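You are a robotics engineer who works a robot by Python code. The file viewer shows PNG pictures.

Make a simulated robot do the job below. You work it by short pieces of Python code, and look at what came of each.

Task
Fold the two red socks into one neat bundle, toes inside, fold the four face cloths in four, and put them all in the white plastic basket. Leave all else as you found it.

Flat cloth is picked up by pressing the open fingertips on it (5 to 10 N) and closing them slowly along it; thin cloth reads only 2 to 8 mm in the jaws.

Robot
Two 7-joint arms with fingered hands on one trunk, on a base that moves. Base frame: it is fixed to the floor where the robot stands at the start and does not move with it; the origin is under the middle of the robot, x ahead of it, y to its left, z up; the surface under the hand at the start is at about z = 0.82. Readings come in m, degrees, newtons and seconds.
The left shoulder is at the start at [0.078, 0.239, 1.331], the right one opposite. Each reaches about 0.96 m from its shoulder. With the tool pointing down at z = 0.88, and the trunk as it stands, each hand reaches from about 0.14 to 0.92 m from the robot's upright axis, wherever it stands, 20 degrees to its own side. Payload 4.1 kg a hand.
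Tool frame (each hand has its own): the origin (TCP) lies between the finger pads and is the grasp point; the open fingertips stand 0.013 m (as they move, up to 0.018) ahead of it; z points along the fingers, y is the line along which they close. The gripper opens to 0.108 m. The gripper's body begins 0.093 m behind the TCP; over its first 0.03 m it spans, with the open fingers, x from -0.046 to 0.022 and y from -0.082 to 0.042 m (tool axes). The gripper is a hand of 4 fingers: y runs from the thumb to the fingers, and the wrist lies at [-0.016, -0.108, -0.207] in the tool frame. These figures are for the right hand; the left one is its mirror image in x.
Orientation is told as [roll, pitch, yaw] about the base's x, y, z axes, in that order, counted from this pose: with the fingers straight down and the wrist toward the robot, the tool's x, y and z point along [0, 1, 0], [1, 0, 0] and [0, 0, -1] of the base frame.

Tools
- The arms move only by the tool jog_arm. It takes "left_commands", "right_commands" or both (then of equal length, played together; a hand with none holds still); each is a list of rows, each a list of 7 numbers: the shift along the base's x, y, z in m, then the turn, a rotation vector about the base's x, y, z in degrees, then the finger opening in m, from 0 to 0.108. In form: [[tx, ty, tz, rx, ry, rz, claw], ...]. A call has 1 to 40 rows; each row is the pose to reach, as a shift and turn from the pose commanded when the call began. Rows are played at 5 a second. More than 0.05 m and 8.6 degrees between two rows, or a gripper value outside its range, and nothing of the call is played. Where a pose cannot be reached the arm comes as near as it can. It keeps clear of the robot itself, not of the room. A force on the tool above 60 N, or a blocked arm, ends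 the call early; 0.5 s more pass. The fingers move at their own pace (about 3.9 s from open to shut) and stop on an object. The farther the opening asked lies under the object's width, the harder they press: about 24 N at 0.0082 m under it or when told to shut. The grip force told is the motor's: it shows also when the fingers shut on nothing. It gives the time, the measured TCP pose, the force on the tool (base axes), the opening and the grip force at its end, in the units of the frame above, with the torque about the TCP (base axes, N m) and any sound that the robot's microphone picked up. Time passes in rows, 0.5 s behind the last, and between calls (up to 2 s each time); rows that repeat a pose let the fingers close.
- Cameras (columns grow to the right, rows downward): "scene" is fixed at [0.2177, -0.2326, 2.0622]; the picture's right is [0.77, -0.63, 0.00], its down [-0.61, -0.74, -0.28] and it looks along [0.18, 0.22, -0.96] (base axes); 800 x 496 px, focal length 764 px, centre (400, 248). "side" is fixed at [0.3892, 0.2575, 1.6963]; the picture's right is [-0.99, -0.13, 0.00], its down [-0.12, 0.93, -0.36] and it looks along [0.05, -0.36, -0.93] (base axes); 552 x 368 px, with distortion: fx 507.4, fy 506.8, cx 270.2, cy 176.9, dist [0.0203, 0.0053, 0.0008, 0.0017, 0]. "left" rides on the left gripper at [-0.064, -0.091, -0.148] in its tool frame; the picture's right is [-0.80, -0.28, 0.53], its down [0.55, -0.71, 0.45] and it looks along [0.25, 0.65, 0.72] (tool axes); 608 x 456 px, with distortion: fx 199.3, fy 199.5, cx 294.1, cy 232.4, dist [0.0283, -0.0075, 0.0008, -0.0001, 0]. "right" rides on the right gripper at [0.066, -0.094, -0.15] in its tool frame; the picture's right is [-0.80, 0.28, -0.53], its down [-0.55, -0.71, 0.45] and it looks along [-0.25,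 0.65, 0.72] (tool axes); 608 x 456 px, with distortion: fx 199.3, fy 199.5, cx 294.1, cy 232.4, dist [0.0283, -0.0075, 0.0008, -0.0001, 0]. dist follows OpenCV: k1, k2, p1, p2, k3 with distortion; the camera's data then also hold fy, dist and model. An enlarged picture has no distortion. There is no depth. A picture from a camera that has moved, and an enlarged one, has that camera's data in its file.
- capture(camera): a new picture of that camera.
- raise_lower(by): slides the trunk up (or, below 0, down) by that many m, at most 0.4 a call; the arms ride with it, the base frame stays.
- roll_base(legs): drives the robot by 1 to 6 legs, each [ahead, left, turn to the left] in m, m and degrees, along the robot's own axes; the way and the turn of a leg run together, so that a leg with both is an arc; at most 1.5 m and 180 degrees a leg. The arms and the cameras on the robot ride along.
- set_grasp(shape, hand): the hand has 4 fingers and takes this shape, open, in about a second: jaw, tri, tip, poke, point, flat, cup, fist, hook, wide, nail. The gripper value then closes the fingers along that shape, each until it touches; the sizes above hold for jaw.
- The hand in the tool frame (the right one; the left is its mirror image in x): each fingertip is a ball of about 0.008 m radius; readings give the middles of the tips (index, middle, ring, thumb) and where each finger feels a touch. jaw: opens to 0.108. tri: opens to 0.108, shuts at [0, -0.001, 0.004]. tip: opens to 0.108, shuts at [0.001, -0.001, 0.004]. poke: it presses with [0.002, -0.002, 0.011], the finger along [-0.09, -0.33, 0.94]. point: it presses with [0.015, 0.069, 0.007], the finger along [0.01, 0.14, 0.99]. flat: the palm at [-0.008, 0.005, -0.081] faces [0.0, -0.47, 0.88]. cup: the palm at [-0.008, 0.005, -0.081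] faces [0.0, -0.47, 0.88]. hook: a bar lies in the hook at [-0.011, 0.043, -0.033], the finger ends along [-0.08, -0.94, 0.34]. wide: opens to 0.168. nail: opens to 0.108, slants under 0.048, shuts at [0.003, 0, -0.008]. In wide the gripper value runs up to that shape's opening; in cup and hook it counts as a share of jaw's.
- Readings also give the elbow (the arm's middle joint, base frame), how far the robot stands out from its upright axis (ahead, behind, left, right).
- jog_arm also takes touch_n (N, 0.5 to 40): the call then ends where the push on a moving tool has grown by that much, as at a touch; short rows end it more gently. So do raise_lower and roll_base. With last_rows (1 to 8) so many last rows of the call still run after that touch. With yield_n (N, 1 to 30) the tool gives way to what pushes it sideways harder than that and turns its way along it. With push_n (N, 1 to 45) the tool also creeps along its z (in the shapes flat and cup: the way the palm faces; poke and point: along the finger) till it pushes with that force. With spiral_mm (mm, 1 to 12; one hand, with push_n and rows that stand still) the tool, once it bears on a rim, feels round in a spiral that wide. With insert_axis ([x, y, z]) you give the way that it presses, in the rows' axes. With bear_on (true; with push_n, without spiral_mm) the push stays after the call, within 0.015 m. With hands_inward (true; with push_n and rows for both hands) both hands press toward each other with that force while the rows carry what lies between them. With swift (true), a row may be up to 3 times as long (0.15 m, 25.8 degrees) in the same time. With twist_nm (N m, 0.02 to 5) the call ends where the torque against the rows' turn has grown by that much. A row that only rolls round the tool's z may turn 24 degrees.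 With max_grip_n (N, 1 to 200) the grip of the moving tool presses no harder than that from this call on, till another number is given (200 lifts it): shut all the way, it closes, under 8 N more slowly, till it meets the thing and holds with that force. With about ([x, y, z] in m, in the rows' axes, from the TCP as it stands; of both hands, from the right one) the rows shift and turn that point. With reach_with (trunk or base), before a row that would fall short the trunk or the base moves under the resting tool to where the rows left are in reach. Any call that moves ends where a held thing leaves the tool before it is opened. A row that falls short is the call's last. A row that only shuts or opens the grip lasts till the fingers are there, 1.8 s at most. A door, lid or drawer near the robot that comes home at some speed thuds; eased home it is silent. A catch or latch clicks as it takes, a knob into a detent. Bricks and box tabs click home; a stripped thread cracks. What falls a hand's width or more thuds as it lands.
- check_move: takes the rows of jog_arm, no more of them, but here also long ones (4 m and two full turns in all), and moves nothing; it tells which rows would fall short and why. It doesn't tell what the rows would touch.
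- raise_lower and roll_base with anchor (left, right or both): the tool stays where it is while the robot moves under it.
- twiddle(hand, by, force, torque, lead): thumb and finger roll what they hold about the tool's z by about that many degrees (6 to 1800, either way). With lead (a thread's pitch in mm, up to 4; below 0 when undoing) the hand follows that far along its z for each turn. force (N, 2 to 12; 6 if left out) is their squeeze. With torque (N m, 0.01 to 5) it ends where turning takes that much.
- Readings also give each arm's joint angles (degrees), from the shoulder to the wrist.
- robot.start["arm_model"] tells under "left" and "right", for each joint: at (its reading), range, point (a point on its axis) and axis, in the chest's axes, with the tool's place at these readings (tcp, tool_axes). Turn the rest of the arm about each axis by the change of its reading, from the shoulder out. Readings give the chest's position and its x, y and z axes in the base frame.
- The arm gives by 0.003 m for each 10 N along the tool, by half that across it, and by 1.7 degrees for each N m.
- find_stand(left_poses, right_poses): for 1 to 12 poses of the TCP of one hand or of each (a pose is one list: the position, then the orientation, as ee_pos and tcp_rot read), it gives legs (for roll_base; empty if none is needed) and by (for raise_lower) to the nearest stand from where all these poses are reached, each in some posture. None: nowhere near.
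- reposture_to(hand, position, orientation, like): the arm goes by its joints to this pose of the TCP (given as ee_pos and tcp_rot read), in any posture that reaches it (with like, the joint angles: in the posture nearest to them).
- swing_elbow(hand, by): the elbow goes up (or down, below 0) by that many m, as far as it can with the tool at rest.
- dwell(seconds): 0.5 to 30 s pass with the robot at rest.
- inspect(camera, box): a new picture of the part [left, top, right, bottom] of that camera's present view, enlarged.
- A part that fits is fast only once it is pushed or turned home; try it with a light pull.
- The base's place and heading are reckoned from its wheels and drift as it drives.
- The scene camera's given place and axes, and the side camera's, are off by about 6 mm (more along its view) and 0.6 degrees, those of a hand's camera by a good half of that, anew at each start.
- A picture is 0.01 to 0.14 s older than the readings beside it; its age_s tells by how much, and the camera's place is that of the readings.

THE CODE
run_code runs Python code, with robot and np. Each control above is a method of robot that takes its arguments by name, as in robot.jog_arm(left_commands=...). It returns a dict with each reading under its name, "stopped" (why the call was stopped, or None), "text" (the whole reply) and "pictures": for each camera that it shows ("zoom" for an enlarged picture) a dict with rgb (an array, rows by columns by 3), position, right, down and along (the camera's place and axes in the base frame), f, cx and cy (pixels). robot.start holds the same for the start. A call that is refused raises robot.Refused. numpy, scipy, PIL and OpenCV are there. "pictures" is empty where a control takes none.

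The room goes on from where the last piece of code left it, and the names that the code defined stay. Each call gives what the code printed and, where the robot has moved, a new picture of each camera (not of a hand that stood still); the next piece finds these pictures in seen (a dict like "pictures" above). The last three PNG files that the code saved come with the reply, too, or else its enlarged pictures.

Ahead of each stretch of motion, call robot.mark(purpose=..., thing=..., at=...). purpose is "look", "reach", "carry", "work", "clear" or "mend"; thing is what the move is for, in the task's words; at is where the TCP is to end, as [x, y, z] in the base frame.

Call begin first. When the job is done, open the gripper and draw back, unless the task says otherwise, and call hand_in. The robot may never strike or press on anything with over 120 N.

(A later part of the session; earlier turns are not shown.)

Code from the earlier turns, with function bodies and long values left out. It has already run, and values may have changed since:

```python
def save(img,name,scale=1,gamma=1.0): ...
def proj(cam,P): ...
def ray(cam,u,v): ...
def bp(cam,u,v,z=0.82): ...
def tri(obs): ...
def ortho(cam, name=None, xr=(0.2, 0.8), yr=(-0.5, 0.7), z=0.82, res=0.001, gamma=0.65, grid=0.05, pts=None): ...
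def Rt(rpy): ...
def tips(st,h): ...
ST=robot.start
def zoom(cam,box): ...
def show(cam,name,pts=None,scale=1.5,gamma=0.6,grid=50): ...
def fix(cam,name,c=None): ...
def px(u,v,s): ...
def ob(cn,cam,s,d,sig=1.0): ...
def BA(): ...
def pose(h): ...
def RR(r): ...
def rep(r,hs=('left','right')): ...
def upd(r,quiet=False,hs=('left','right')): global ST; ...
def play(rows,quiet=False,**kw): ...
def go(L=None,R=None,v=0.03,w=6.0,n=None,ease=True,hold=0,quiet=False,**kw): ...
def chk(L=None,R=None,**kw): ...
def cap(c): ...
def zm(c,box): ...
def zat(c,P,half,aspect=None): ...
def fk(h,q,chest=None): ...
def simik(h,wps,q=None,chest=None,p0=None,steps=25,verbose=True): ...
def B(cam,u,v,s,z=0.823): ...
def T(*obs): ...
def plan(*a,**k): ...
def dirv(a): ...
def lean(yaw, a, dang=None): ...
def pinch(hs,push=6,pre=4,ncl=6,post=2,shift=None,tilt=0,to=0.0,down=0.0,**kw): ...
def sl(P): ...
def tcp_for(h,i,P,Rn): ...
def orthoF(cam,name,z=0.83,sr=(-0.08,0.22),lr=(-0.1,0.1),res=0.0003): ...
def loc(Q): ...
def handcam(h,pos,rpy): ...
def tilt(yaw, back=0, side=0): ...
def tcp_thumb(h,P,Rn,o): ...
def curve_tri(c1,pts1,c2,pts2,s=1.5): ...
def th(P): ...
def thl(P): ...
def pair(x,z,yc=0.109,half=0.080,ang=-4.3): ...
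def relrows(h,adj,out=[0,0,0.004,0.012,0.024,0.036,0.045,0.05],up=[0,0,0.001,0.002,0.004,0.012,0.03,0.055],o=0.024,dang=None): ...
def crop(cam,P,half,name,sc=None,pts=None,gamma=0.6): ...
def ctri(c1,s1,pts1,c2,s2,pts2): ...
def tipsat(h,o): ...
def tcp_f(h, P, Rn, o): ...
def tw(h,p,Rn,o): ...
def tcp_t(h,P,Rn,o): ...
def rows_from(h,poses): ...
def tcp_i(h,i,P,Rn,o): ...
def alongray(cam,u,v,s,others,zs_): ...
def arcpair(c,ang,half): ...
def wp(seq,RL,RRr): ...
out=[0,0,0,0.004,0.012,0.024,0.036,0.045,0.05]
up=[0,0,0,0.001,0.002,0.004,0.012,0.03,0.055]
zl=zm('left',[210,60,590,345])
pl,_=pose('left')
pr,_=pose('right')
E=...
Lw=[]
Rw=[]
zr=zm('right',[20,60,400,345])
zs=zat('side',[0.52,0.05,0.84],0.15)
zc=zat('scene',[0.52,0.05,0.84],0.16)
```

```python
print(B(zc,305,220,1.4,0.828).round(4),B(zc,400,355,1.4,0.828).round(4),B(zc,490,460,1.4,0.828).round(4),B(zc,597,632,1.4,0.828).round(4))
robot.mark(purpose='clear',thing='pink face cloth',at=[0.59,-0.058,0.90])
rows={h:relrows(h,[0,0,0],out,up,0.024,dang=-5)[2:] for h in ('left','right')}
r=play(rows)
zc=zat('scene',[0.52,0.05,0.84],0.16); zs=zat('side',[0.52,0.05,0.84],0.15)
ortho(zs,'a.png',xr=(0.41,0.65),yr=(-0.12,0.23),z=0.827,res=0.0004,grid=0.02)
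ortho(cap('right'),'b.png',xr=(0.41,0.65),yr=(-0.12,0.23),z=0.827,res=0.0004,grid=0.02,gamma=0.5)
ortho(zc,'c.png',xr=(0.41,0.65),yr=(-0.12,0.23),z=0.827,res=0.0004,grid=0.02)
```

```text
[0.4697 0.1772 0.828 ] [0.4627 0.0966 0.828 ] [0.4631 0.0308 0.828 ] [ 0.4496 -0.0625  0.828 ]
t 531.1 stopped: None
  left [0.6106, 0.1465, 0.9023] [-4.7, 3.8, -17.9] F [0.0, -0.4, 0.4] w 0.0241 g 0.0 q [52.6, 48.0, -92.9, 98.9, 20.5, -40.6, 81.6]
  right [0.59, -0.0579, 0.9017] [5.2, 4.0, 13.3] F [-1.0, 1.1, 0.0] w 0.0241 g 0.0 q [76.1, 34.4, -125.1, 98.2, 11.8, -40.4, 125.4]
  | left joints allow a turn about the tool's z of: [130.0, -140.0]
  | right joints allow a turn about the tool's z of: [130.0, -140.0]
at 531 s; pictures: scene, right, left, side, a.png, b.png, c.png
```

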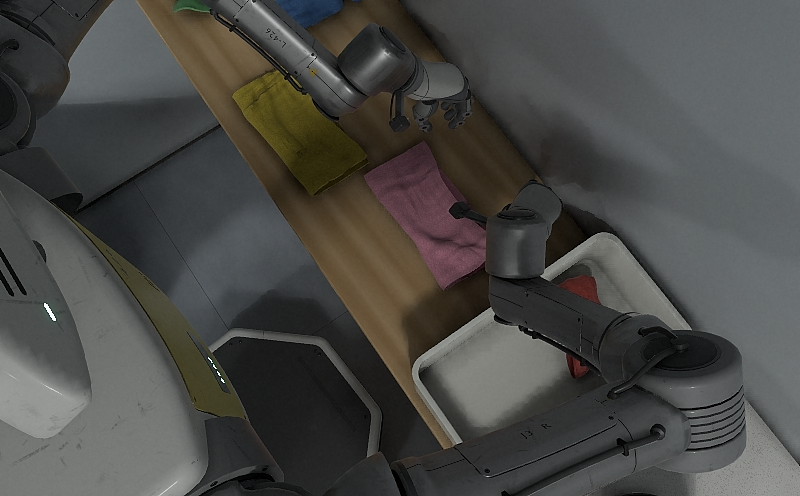

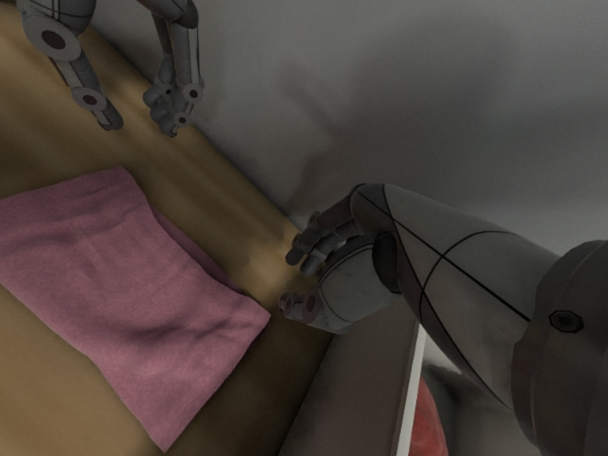

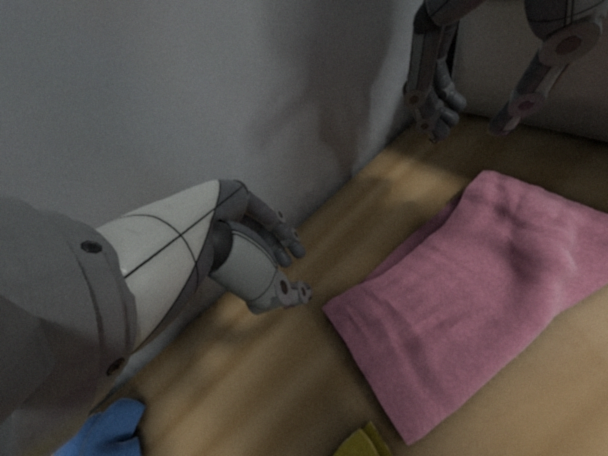

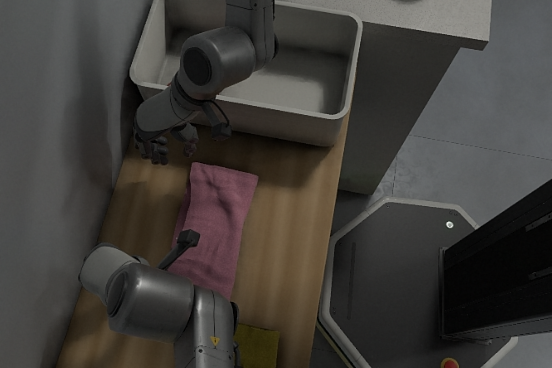

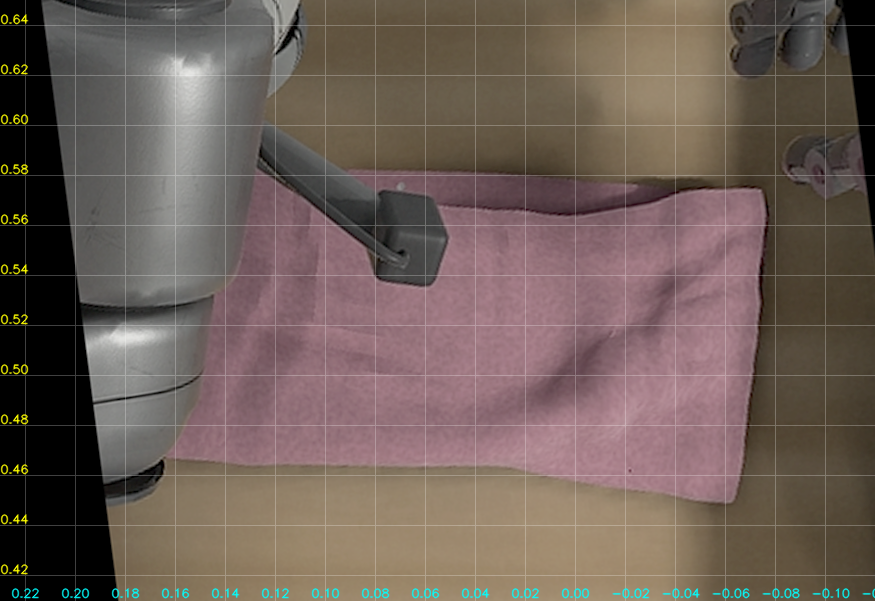

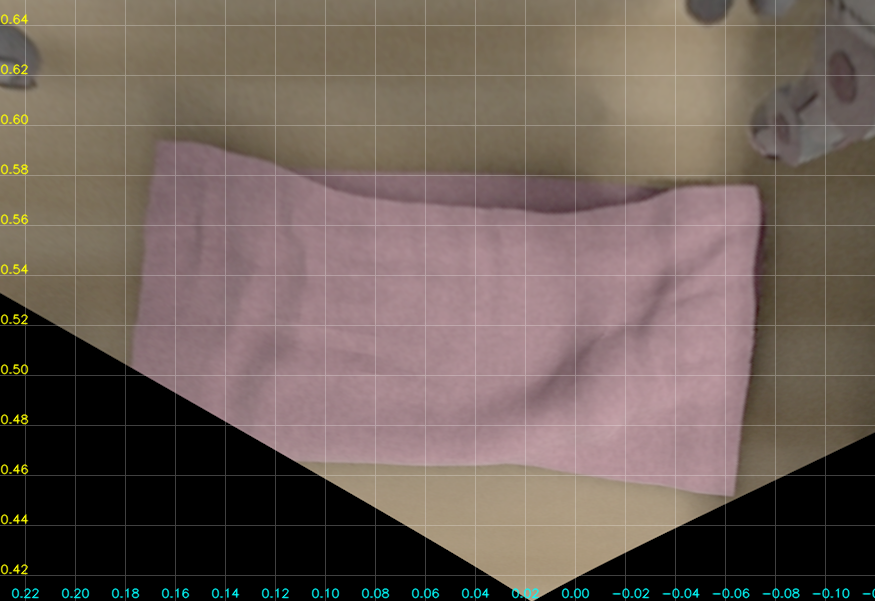

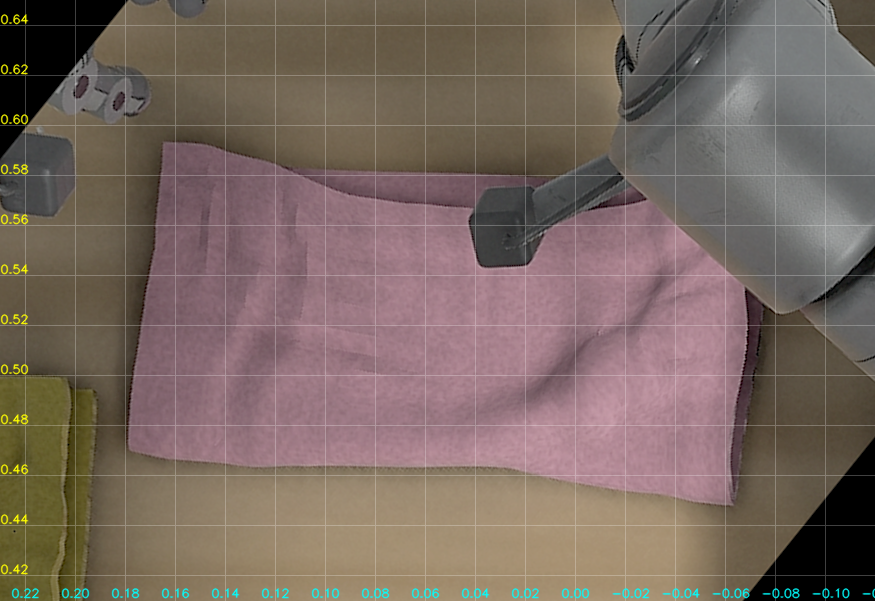

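```python
TP=np.array([0.521,0.0405,0.836])
robot.mark(purpose='reach',thing='pink face cloth (middle of the strip, for the second fold)',at=TP.tolist())
Lw=[([0.585,0.29,0.965],tilt(-14,0,2),0.032),([0.555,0.50,1.0],tilt(-3,-2,0),0.032),([0.55,0.55,1.0],tilt(0,-2,0),0.032)]
Rw=[([0.565,-0.005,0.915],lean(42,0),0.06),([0.523,0.039,0.885],lean(83,-2),0.108),(TP+[0,0,0.012],lean(85.5,-2),0.108)]
chk(L=Lw,R=Rw,v=0.025,w=5)
r=go(L=Lw,R=Rw,v=0.025,w=5,hold=1)
print(ST['right_fingertips'])
r=go(R=[(TP,None,None)],n=3,hold=1)
print(tips(ST,'right').round(4))
show(cap('right'),'a.png',scale=2); zs=zat('side',[0.52,0.05,0.84],0.15); show(zs,'b.png',scale=2)
```

```text
19 rows
every row is in reach
left fingertips at the last pose, as now bent (base frame): [[0.57, 0.542, 0.997], [0.57, 0.561, 0.997], [0.57, 0.578, 1.001], [0.529, 0.551, 0.996]]
right fingertips at the last pose, as now bent (base frame): [[0.514, 0.061, 0.845], [0.533, 0.06, 0.845], [0.551, 0.058, 0.848], [0.521, 0.02, 0.845]]
t 535.9 stopped: None
  left [0.5502, 0.5502, 0.9999] [-0.2, -1.8, 0.3] F [-0.8, -0.6, 1.4] w 0.0297 g 0.1 q [35.3, 90.1, -82.4, 100.0, 10.9, -14.2, 89.1]
  right [0.5219, 0.0402, 0.848] [-0.1, -1.6, 85.5] F [-1.7, -0.8, 2.0] w 0.1057 g 0.0 q [66.0, 25.7, -117.5, 74.9, -19.4, 6.7, 87.4]
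  | left joints allow a turn about the tool's z of: [360.0, -140.0]
  | right joints allow a turn about the tool's z of: [190.0, -170.0]
[[0.0077, 0.0598, 0.0047], [-0.0092, 0.0614, 0.0044], [-0.0274, 0.062, 0.0003], [-0.0065, -0.0609, 0.0014]]
t 537.2 stopped: None
  right [0.5209, 0.0406, 0.8375] [-0.2, -1.6, 85.5] F [-2.0, -0.6, 3.4] w 0.1057 g 0.1 q [64.6, 25.0, -117.0, 73.2, -19.4, 7.1, 86.4]
  | right joints allow a turn about the tool's z of: [190.0, -90.0]
[[ 0.5174  0.0993  0.8338]
 [ 0.5359  0.1024  0.8356]
 [ 0.5531  0.1002  0.839 ]
 [ 0.524  -0.0218  0.8338]]
at 537 s; pictures: scene, right, left, side, a.png, b.png
```

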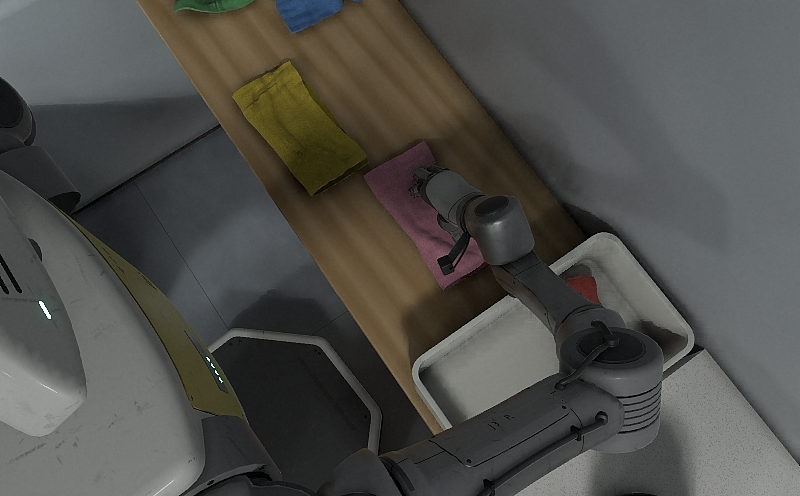

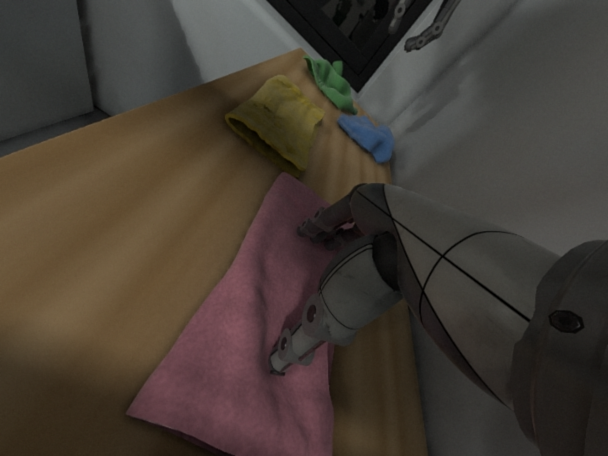

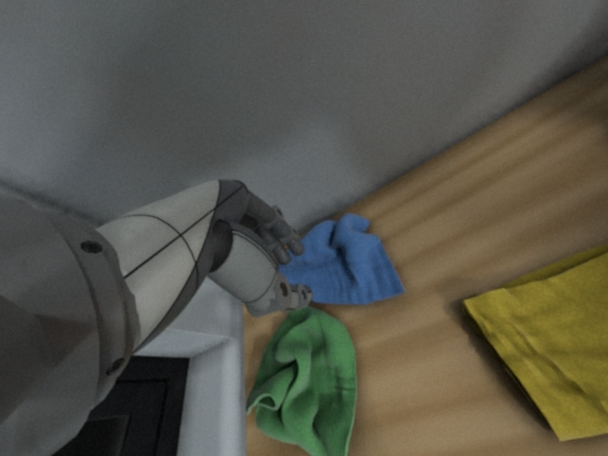

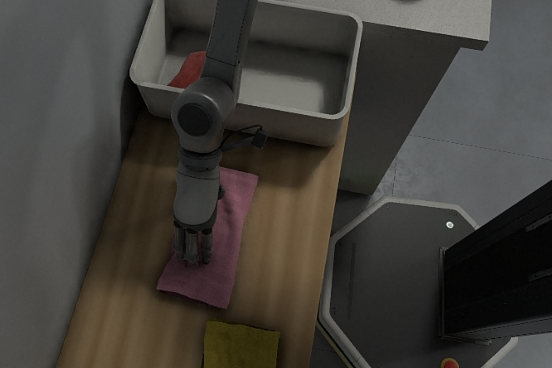

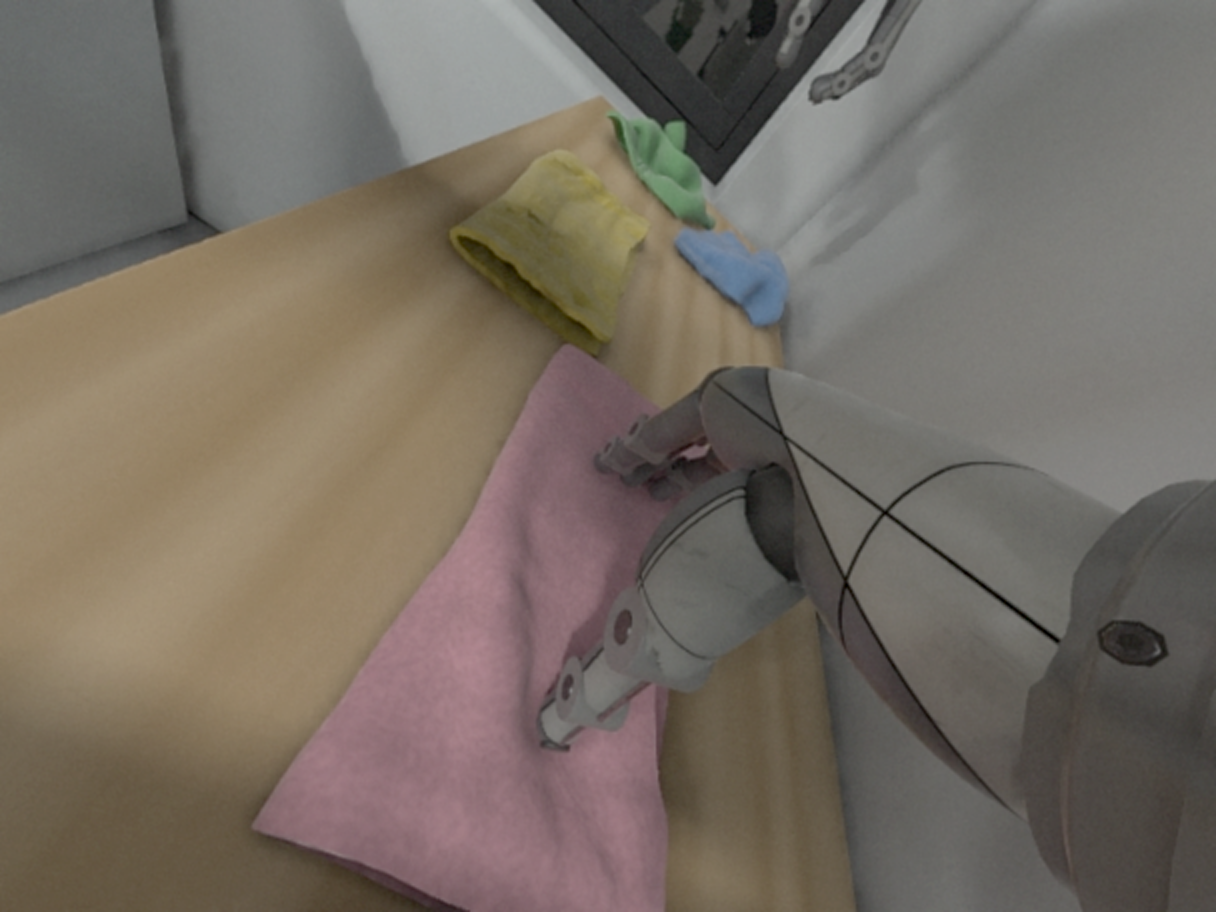

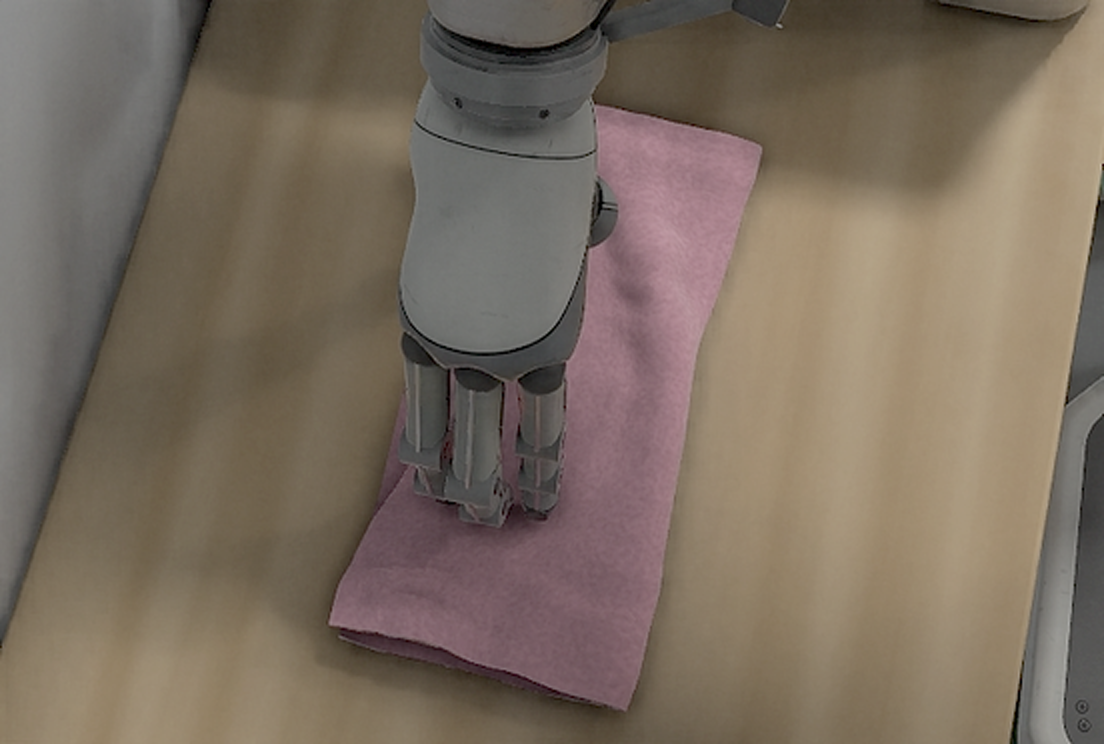

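```python
robot.mark(purpose='work',thing='pink face cloth (pinch the middle)',at=[0.521,0.0405,0.836])
r=pinch(['right'],push=8,pre=2,ncl=20,post=2,tilt=-3)
print(tips(ST,'right').round(4))
zr=zm('right',[130,170,430,395]); show(zr,'a.png',scale=1.8,gamma=0.5); zs=zat('side',[0.52,0.05,0.84],0.12); show(zs,'b.png',scale=2)
zc=zat('scene',[0.52,0.05,0.84],0.12); show(zc,'c.png',scale=1.4,gamma=0.7)
```

```text
t 542.5 stopped: None
  right [0.5205, 0.0422, 0.8374] [0.0, -4.9, 85.3] F [-0.6, -0.7, 8.3] w 0.0199 g 23.5 q [60.6, 26.4, -112.1, 72.5, -20.0, 8.9, 82.5]
  | left_mean force: [0.18, -0.14, 0.6]
  | right_mean force: [-0.48, -0.55, 8.74]
  | right joints allow a turn about the tool's z of: [200.0, -190.0]
[[0.5142 0.0602 0.8356]
 [0.5314 0.0594 0.8355]
 [0.5496 0.0555 0.8385]
 [0.5195 0.0331 0.8367]]
at 543 s; pictures: scene, right, side, a.png, b.png, c.png
```

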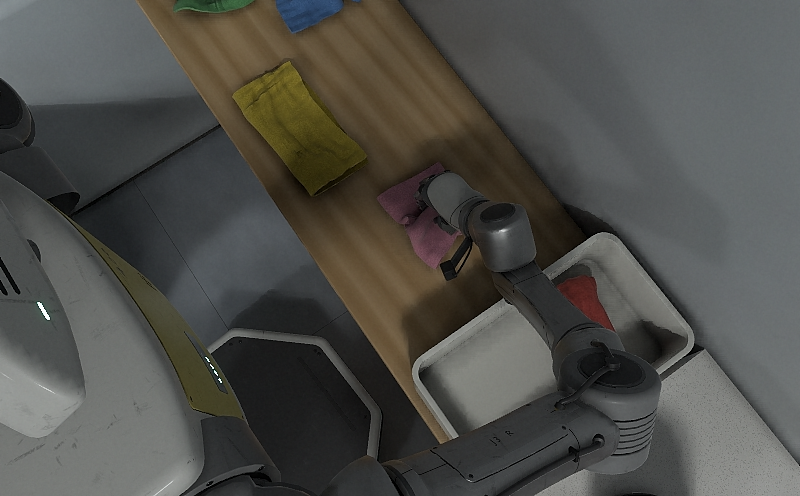

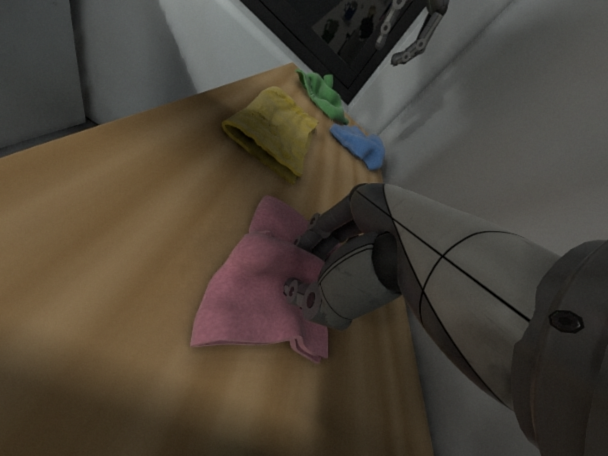

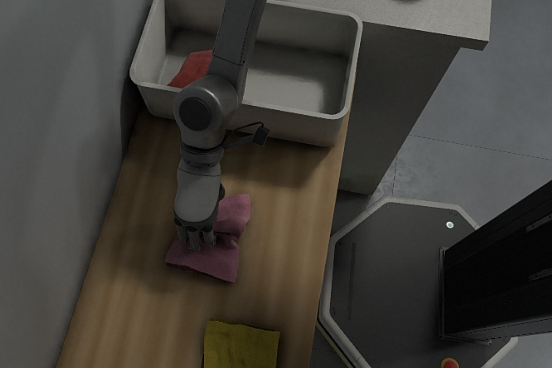

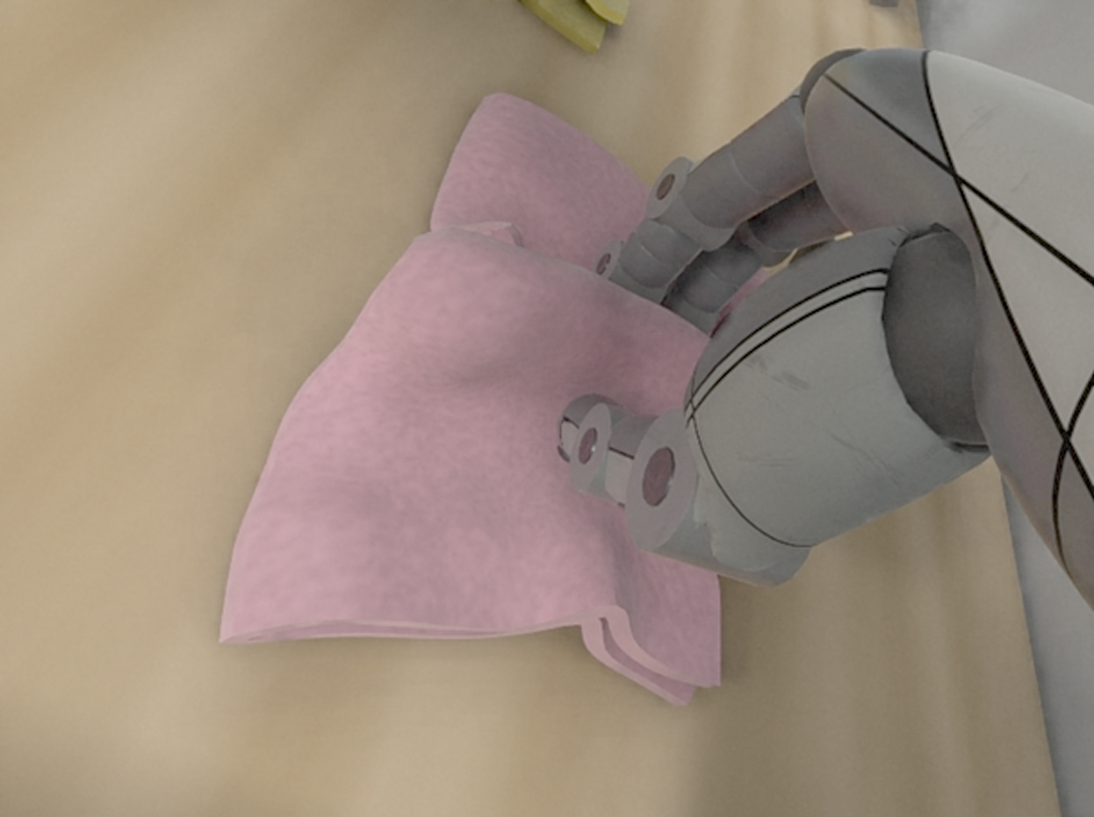

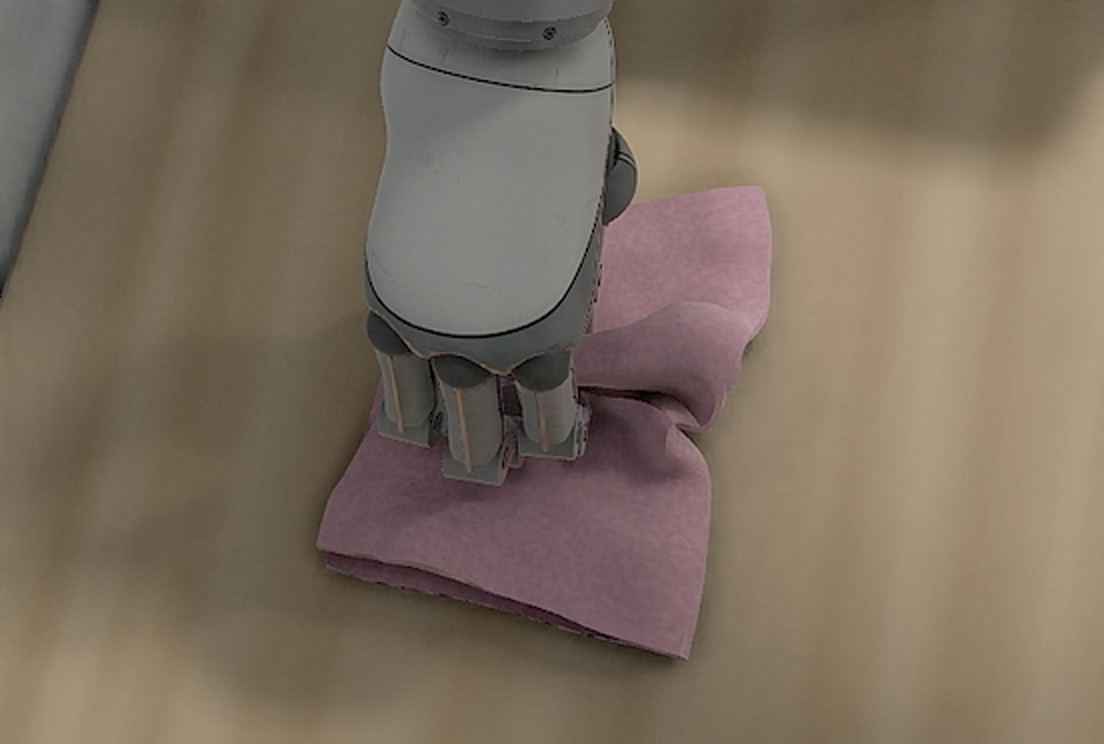

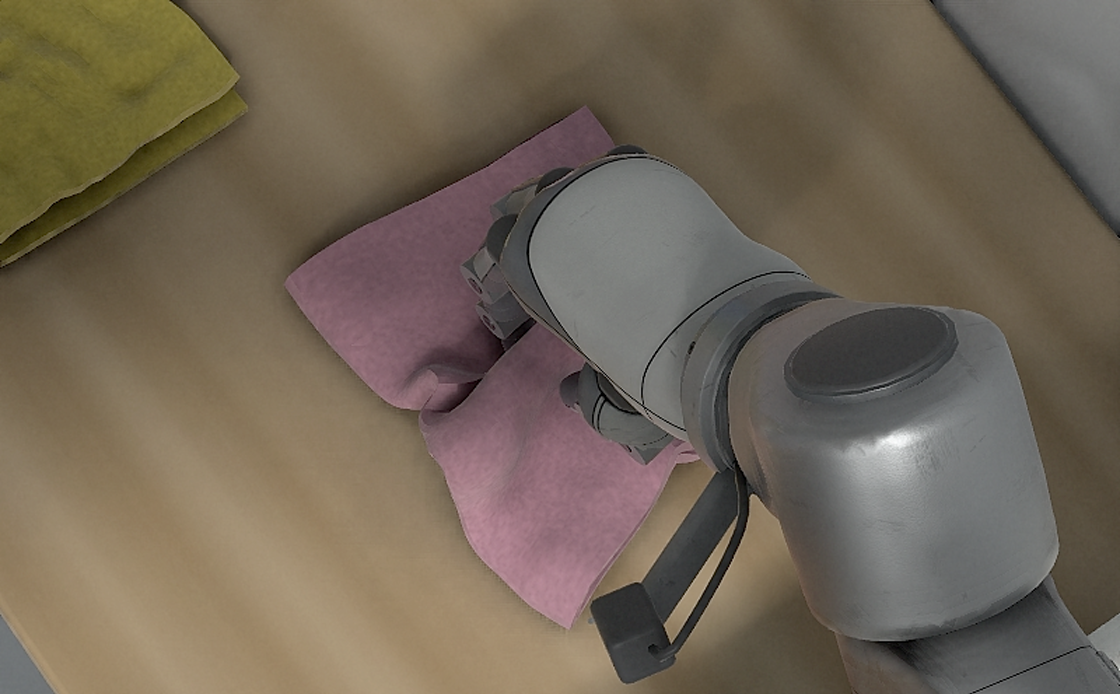

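```python
print('ends',B(zs,765,188,2,0.826).round(3),B(zs,688,657,2,0.826).round(3),B(zs,318,548,2,0.83).round(3),B(zr,720,685,1.8,0.828).round(3),B(zr,222,640,1.8,0.826).round(3))
print('big'); ctri(zc,1.4,[(425,418),(455,408),(490,365),(525,335)],zr,1.8,[(415,240),(450,228),(500,238),(560,258),(620,282),(700,330)])
print('small',T((zc,437,372,1.4),(zs,668,440,2)),T((zc,437,372,1.4),(zr,505,228,1.8)))
z1=zat('side',[0.49,0.05,0.85],0.045); show(z1,'a.png',scale=2)
z2=zat('scene',[0.49,0.05,0.85],0.05); show(z2,'b.png',scale=1.4)
z3=zat('left',[0.52,0.05,0.85],0.09); show(z3,'c.png',scale=1.8,gamma=0.45)
```

```text
ends [ 0.461 -0.027  0.826] [0.463 0.133 0.826] [0.586 0.114 0.83 ] [ 0.568 -0.005  0.828] [ 0.464 -0.027  0.826]
big
(425, 418) [0.467 0.059 0.843] 0.1
(455, 408) [0.474 0.052 0.858] 0.0
(490, 365) [0.493 0.056 0.859] 0.1
(525, 335) [0.508 0.056 0.861] 0.1
small (array([0.4789, 0.0682, 0.8468]), np.float64(1.7)) (array([0.4806, 0.0689, 0.8434]), np.float64(0.1))
at 543 s; pictures: a.png, b.png, c.png
```

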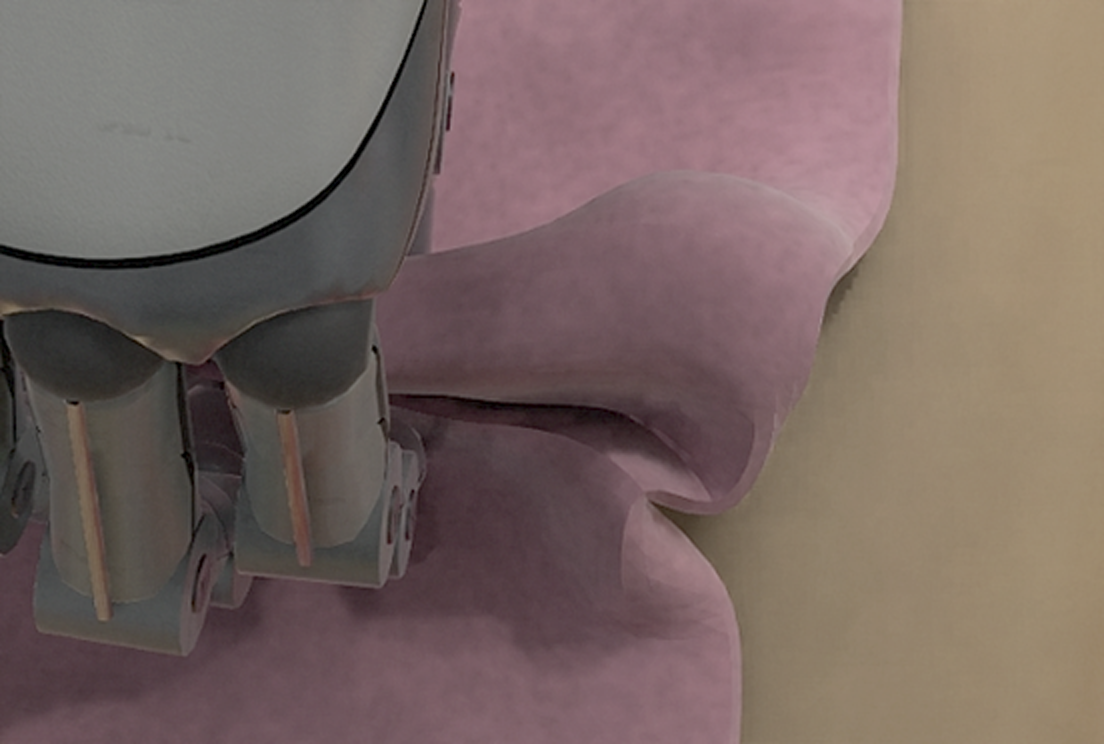

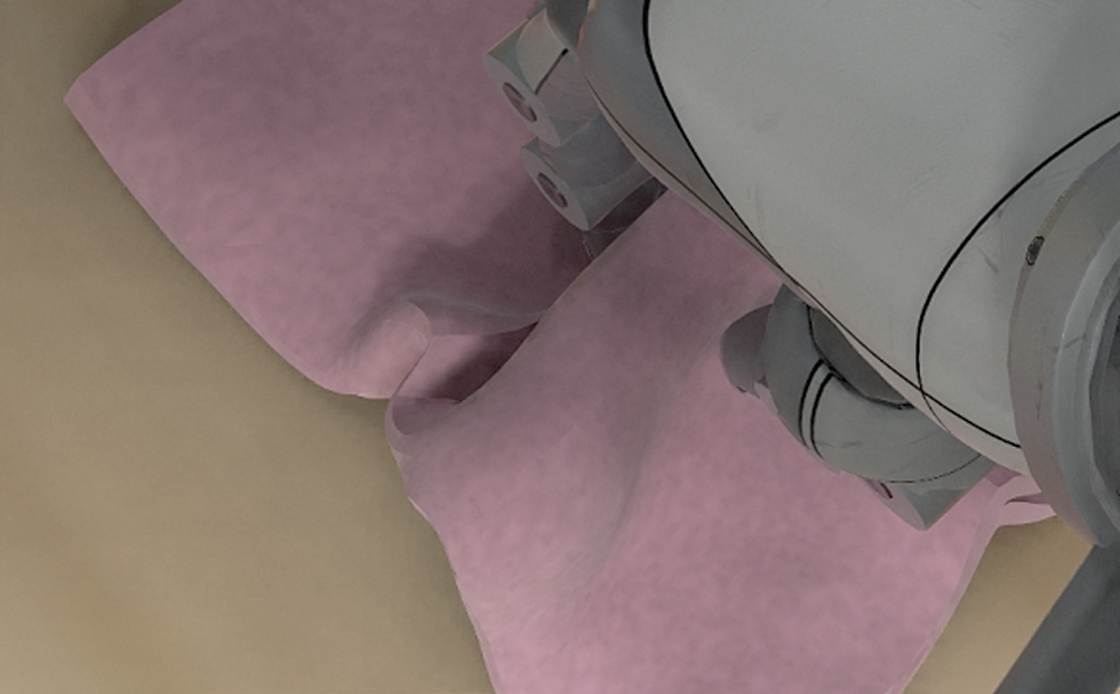

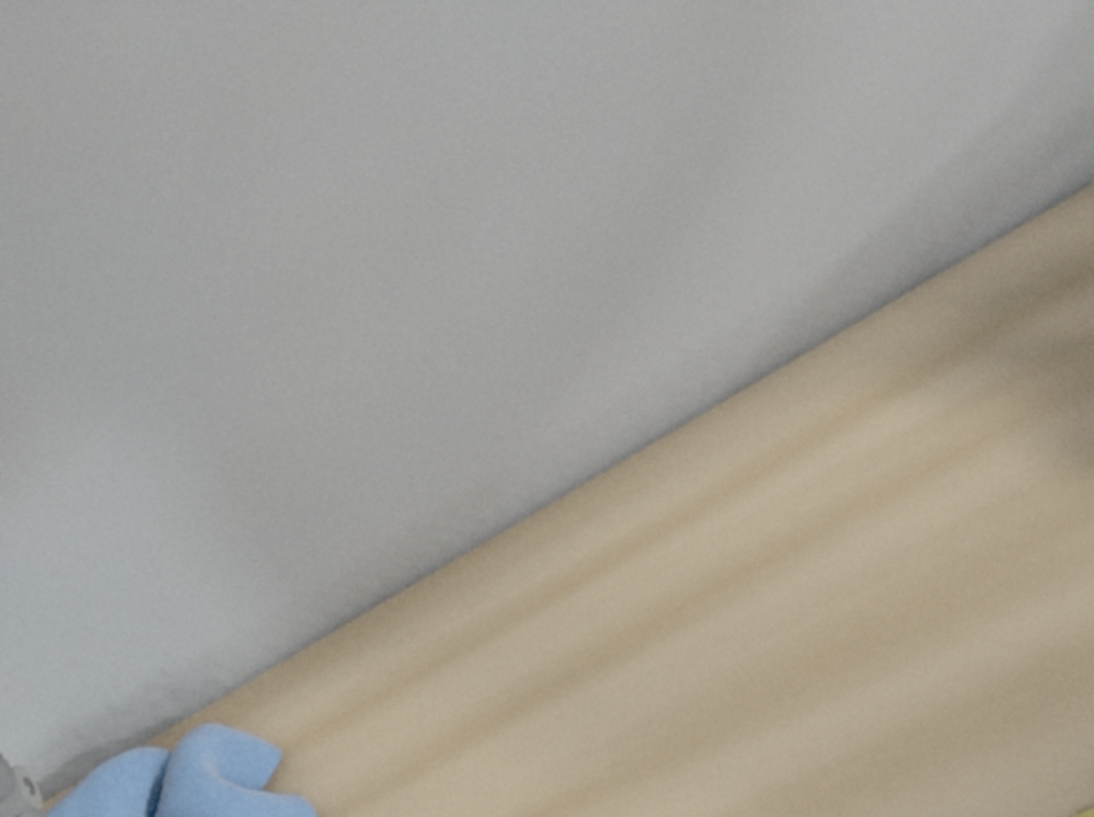

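```python
robot.mark(purpose='carry',thing='pink face cloth (folded in four) to the white basket',at=[0.46,-0.25,0.85])
Rw=[([0.52,0.042,0.90],lean(85,-3)),([0.518,0.03,0.98],lean(80,0)),([0.51,-0.04,1.075],lean(58,3)),([0.495,-0.15,1.09],lean(28,8)),([0.46,-0.235,1.055],lean(3,12)),([0.405,-0.246,0.99],lean(-3,14))]
r=go(R=Rw,v=0.024,w=5,max_grip_n=14)
zs=zat('side',[0.40,-0.24,0.95],0.085); show(zs,'a.png',scale=2,gamma=0.55)
zr=zm('right',[170,200,410,380]); show(zr,'b.png',scale=1.8,gamma=0.5)
zc=zat('scene',[0.40,-0.23,0.94],0.09); show(zc,'c.png',scale=1.4,gamma=0.7)
print(tips(ST,'right').round(4))
```

```text
t 548.7 stopped: None
  right [0.405, -0.247, 0.9872] [-0.1, 14.2, -3.0] F [-1.4, -2.3, -0.3] w 0.0109 g 13.9 q [71.4, 68.3, -126.9, 138.5, 11.3, -61.5, 120.4]
  | right joints allow a turn about the tool's z of: [70.0, -360.0]
[[ 0.4157 -0.238   0.98  ]
 [ 0.4169 -0.2565  0.9791]
 [ 0.4165 -0.2742  0.9837]
 [ 0.3907 -0.2466  0.9878]]
at 550 s; pictures: scene, right, side, a.png, b.png, c.png
```

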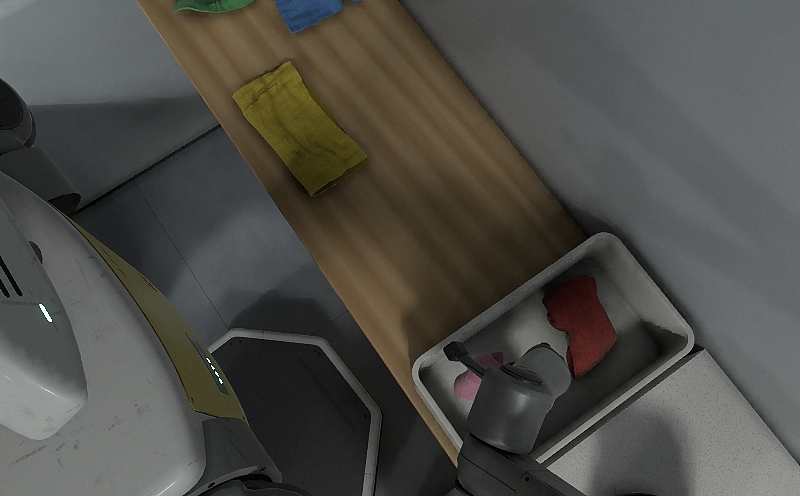

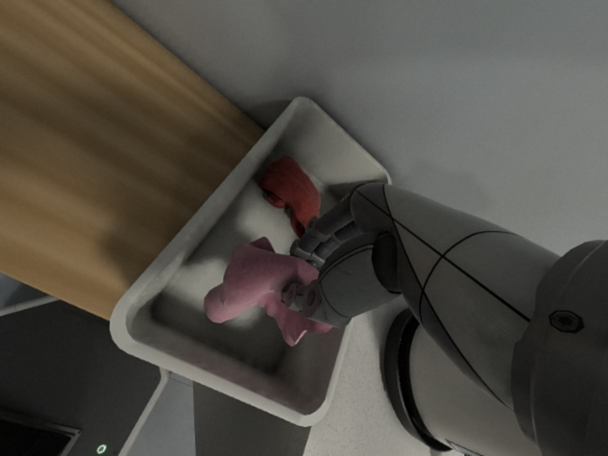

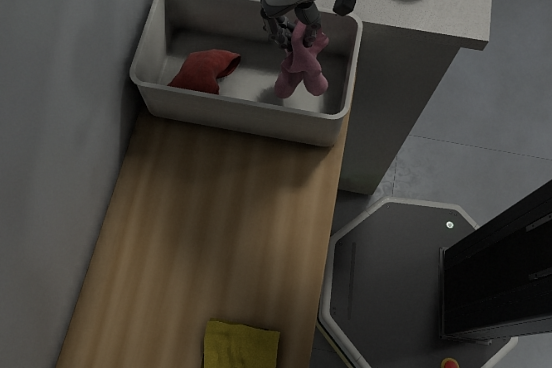

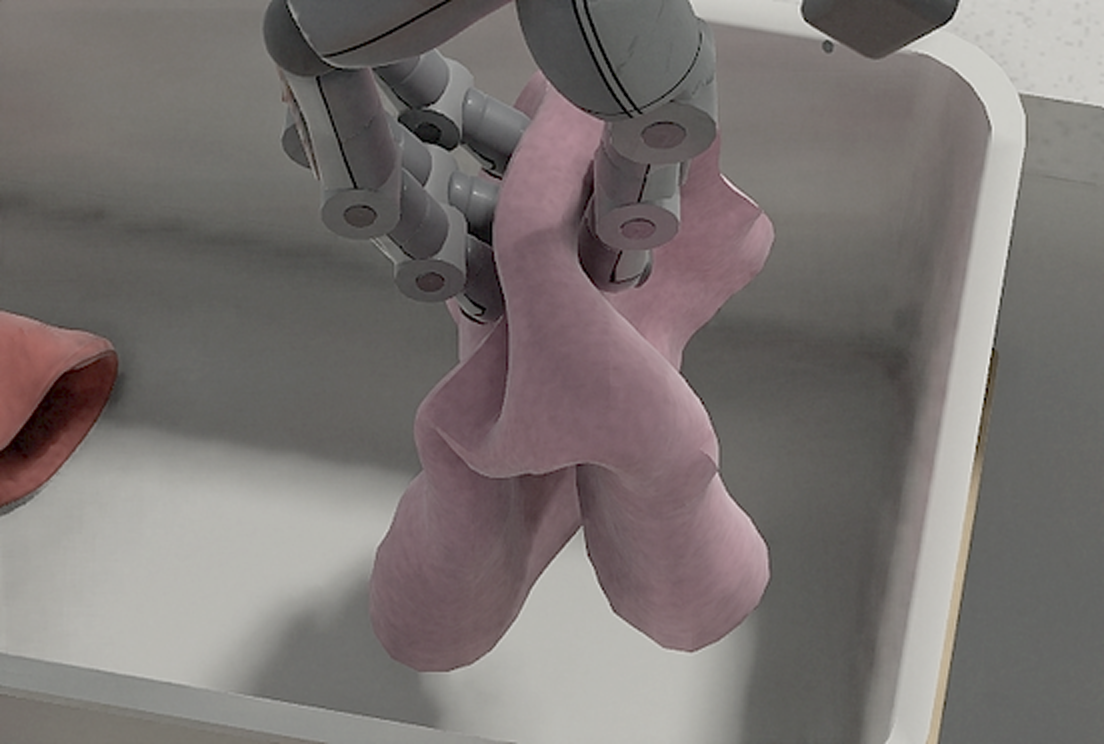

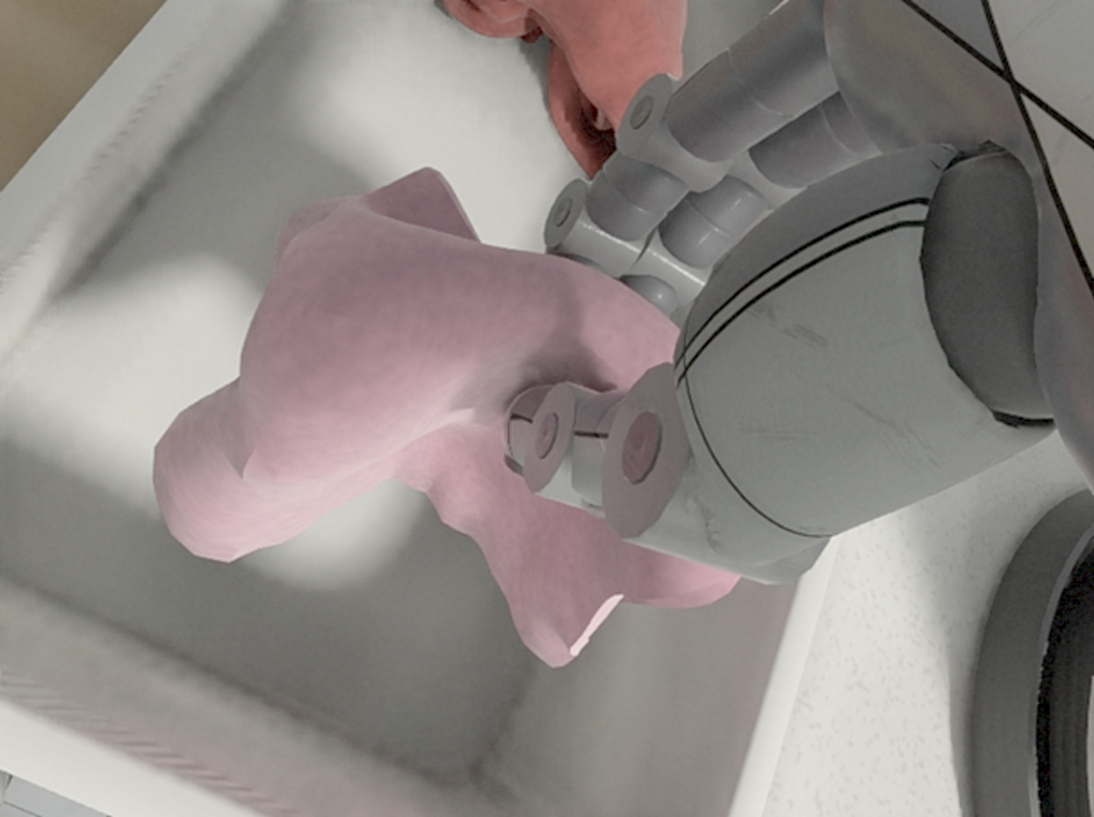

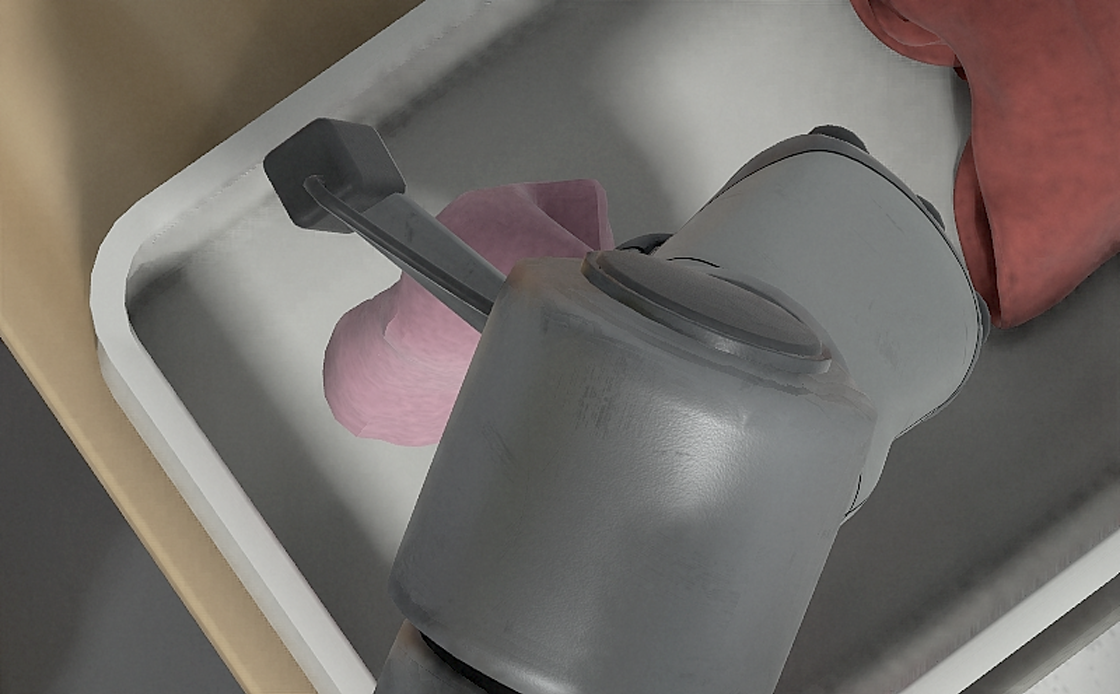

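```python
print('thumb end'); ctri(zs,2,[(620,615),(690,650),(745,620),(768,570)],zr,1.8,[(240,380),(190,405),(157,450),(158,500),(185,545),(225,562),(290,535),(390,480)])
ctri(zs,2,[(690,650),(745,620)],zc,1.4,[(385,290),(340,320),(323,370),(335,415),(365,438),(430,445)])
print('open corner',T((zs,765,210,2),(zr,570,655,1.8)))
print('pleat',T((zs,430,405,2),(zr,430,170,1.8),(zc,598,182,1.4)))
for z in (0.87,0.89,0.91): print(z,B(zs,430,665,2,z).round(3))
```

```text
thumb end
(620, 615) [ 0.378 -0.195  0.923] 0.1
(690, 650) [ 0.361 -0.191  0.917] 0.1
(745, 620) [ 0.347 -0.224  0.877] 0.0
(768, 570) [ 0.346 -0.214  0.918] 3.1
(690, 650) [ 0.361 -0.19   0.92 ] 0.1
(745, 620) [ 0.349 -0.199  0.92 ] 0.0
open corner (array([ 0.3578, -0.2722,  0.9761]), np.float64(2.1))
pleat (array([ 0.426 , -0.2051,  0.9853]), np.float64(2.3))
0.87 [ 0.423 -0.206  0.87 ]
0.89 [ 0.422 -0.195  0.89 ]
0.91 [ 0.421 -0.184  0.91 ]
at 550 s; pictures: none, as the robot has not moved
```

```python
Rw=[([0.375,-0.246,0.955],lean(-4,24)),([0.369,-0.246,0.922],lean(-5,29)),([0.395,-0.248,0.900],lean(-7,32)),([0.428,-0.251,0.878],lean(-9,33)),([0.452,-0.253,0.858],lean(-10,33))]
chk(R=Rw,v=0.011,w=3.5); simik('right',[(w[0],w[1]) for w in Rw])
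r=go(R=Rw,v=0.011,w=3.5)
zs=zat('side',[0.44,-0.25,0.85],0.10); show(zs,'a.png',scale=2,gamma=0.55)
zr=zm('right',[130,200,430,425]); show(zr,'b.png',scale=1.8,gamma=0.5)
zc=zat('scene',[0.43,-0.24,0.85],0.10); show(zc,'c.png',scale=1.4,gamma=0.7)
```

```text
19 rows
every row is in reach
right fingertips at the last pose, as now bent (base frame): [[0.462, -0.246, 0.848], [0.46, -0.264, 0.846], [0.459, -0.282, 0.85], [0.439, -0.251, 0.863]]
right [ 0.375 -0.246  0.955] err 0.000 q [  71.   65. -128.  135.   21.  -55.  118.] elbow [ 0.344 -0.521  1.407] wrist [ 0.359 -0.261  1.188]
right [ 0.369 -0.246  0.922] err 0.000 q [  70.   62. -128.  130.   26.  -51.  117.] elbow [ 0.355 -0.509  1.39 ] wrist [ 0.373 -0.263  1.155]
right [ 0.395 -0.248  0.9  ] err 0.000 q [  71.   58. -128.  123.   34.  -45.  114.] elbow [ 0.371 -0.492  1.386] wrist [ 0.411 -0.266  1.133]
right [ 0.428 -0.251  0.878] err 0.000 q [  71.   55. -128.  115.   41.  -40.  111.] elbow [ 0.385 -0.475  1.377] wrist [ 0.447 -0.27   1.11 ]
right [ 0.452 -0.253  0.858] err 0.000 q [  70.   52. -128.  109.   44.  -37.  109.] elbow [ 0.393 -0.461  1.366] wrist [ 0.471 -0.273  1.09 ]
t 554.7 stopped: None
  right [0.4516, -0.2535, 0.8576] [-0.4, 32.8, -9.9] F [-3.6, -0.5, 0.9] w 0.0095 g 13.1 q [68.3, 53.6, -124.2, 109.9, 43.8, -40.0, 106.8]
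  | right joints allow a turn about the tool's z of: [150.0, -150.0]
at 555 s; pictures: scene, right, side, a.png, b.png, c.png
```

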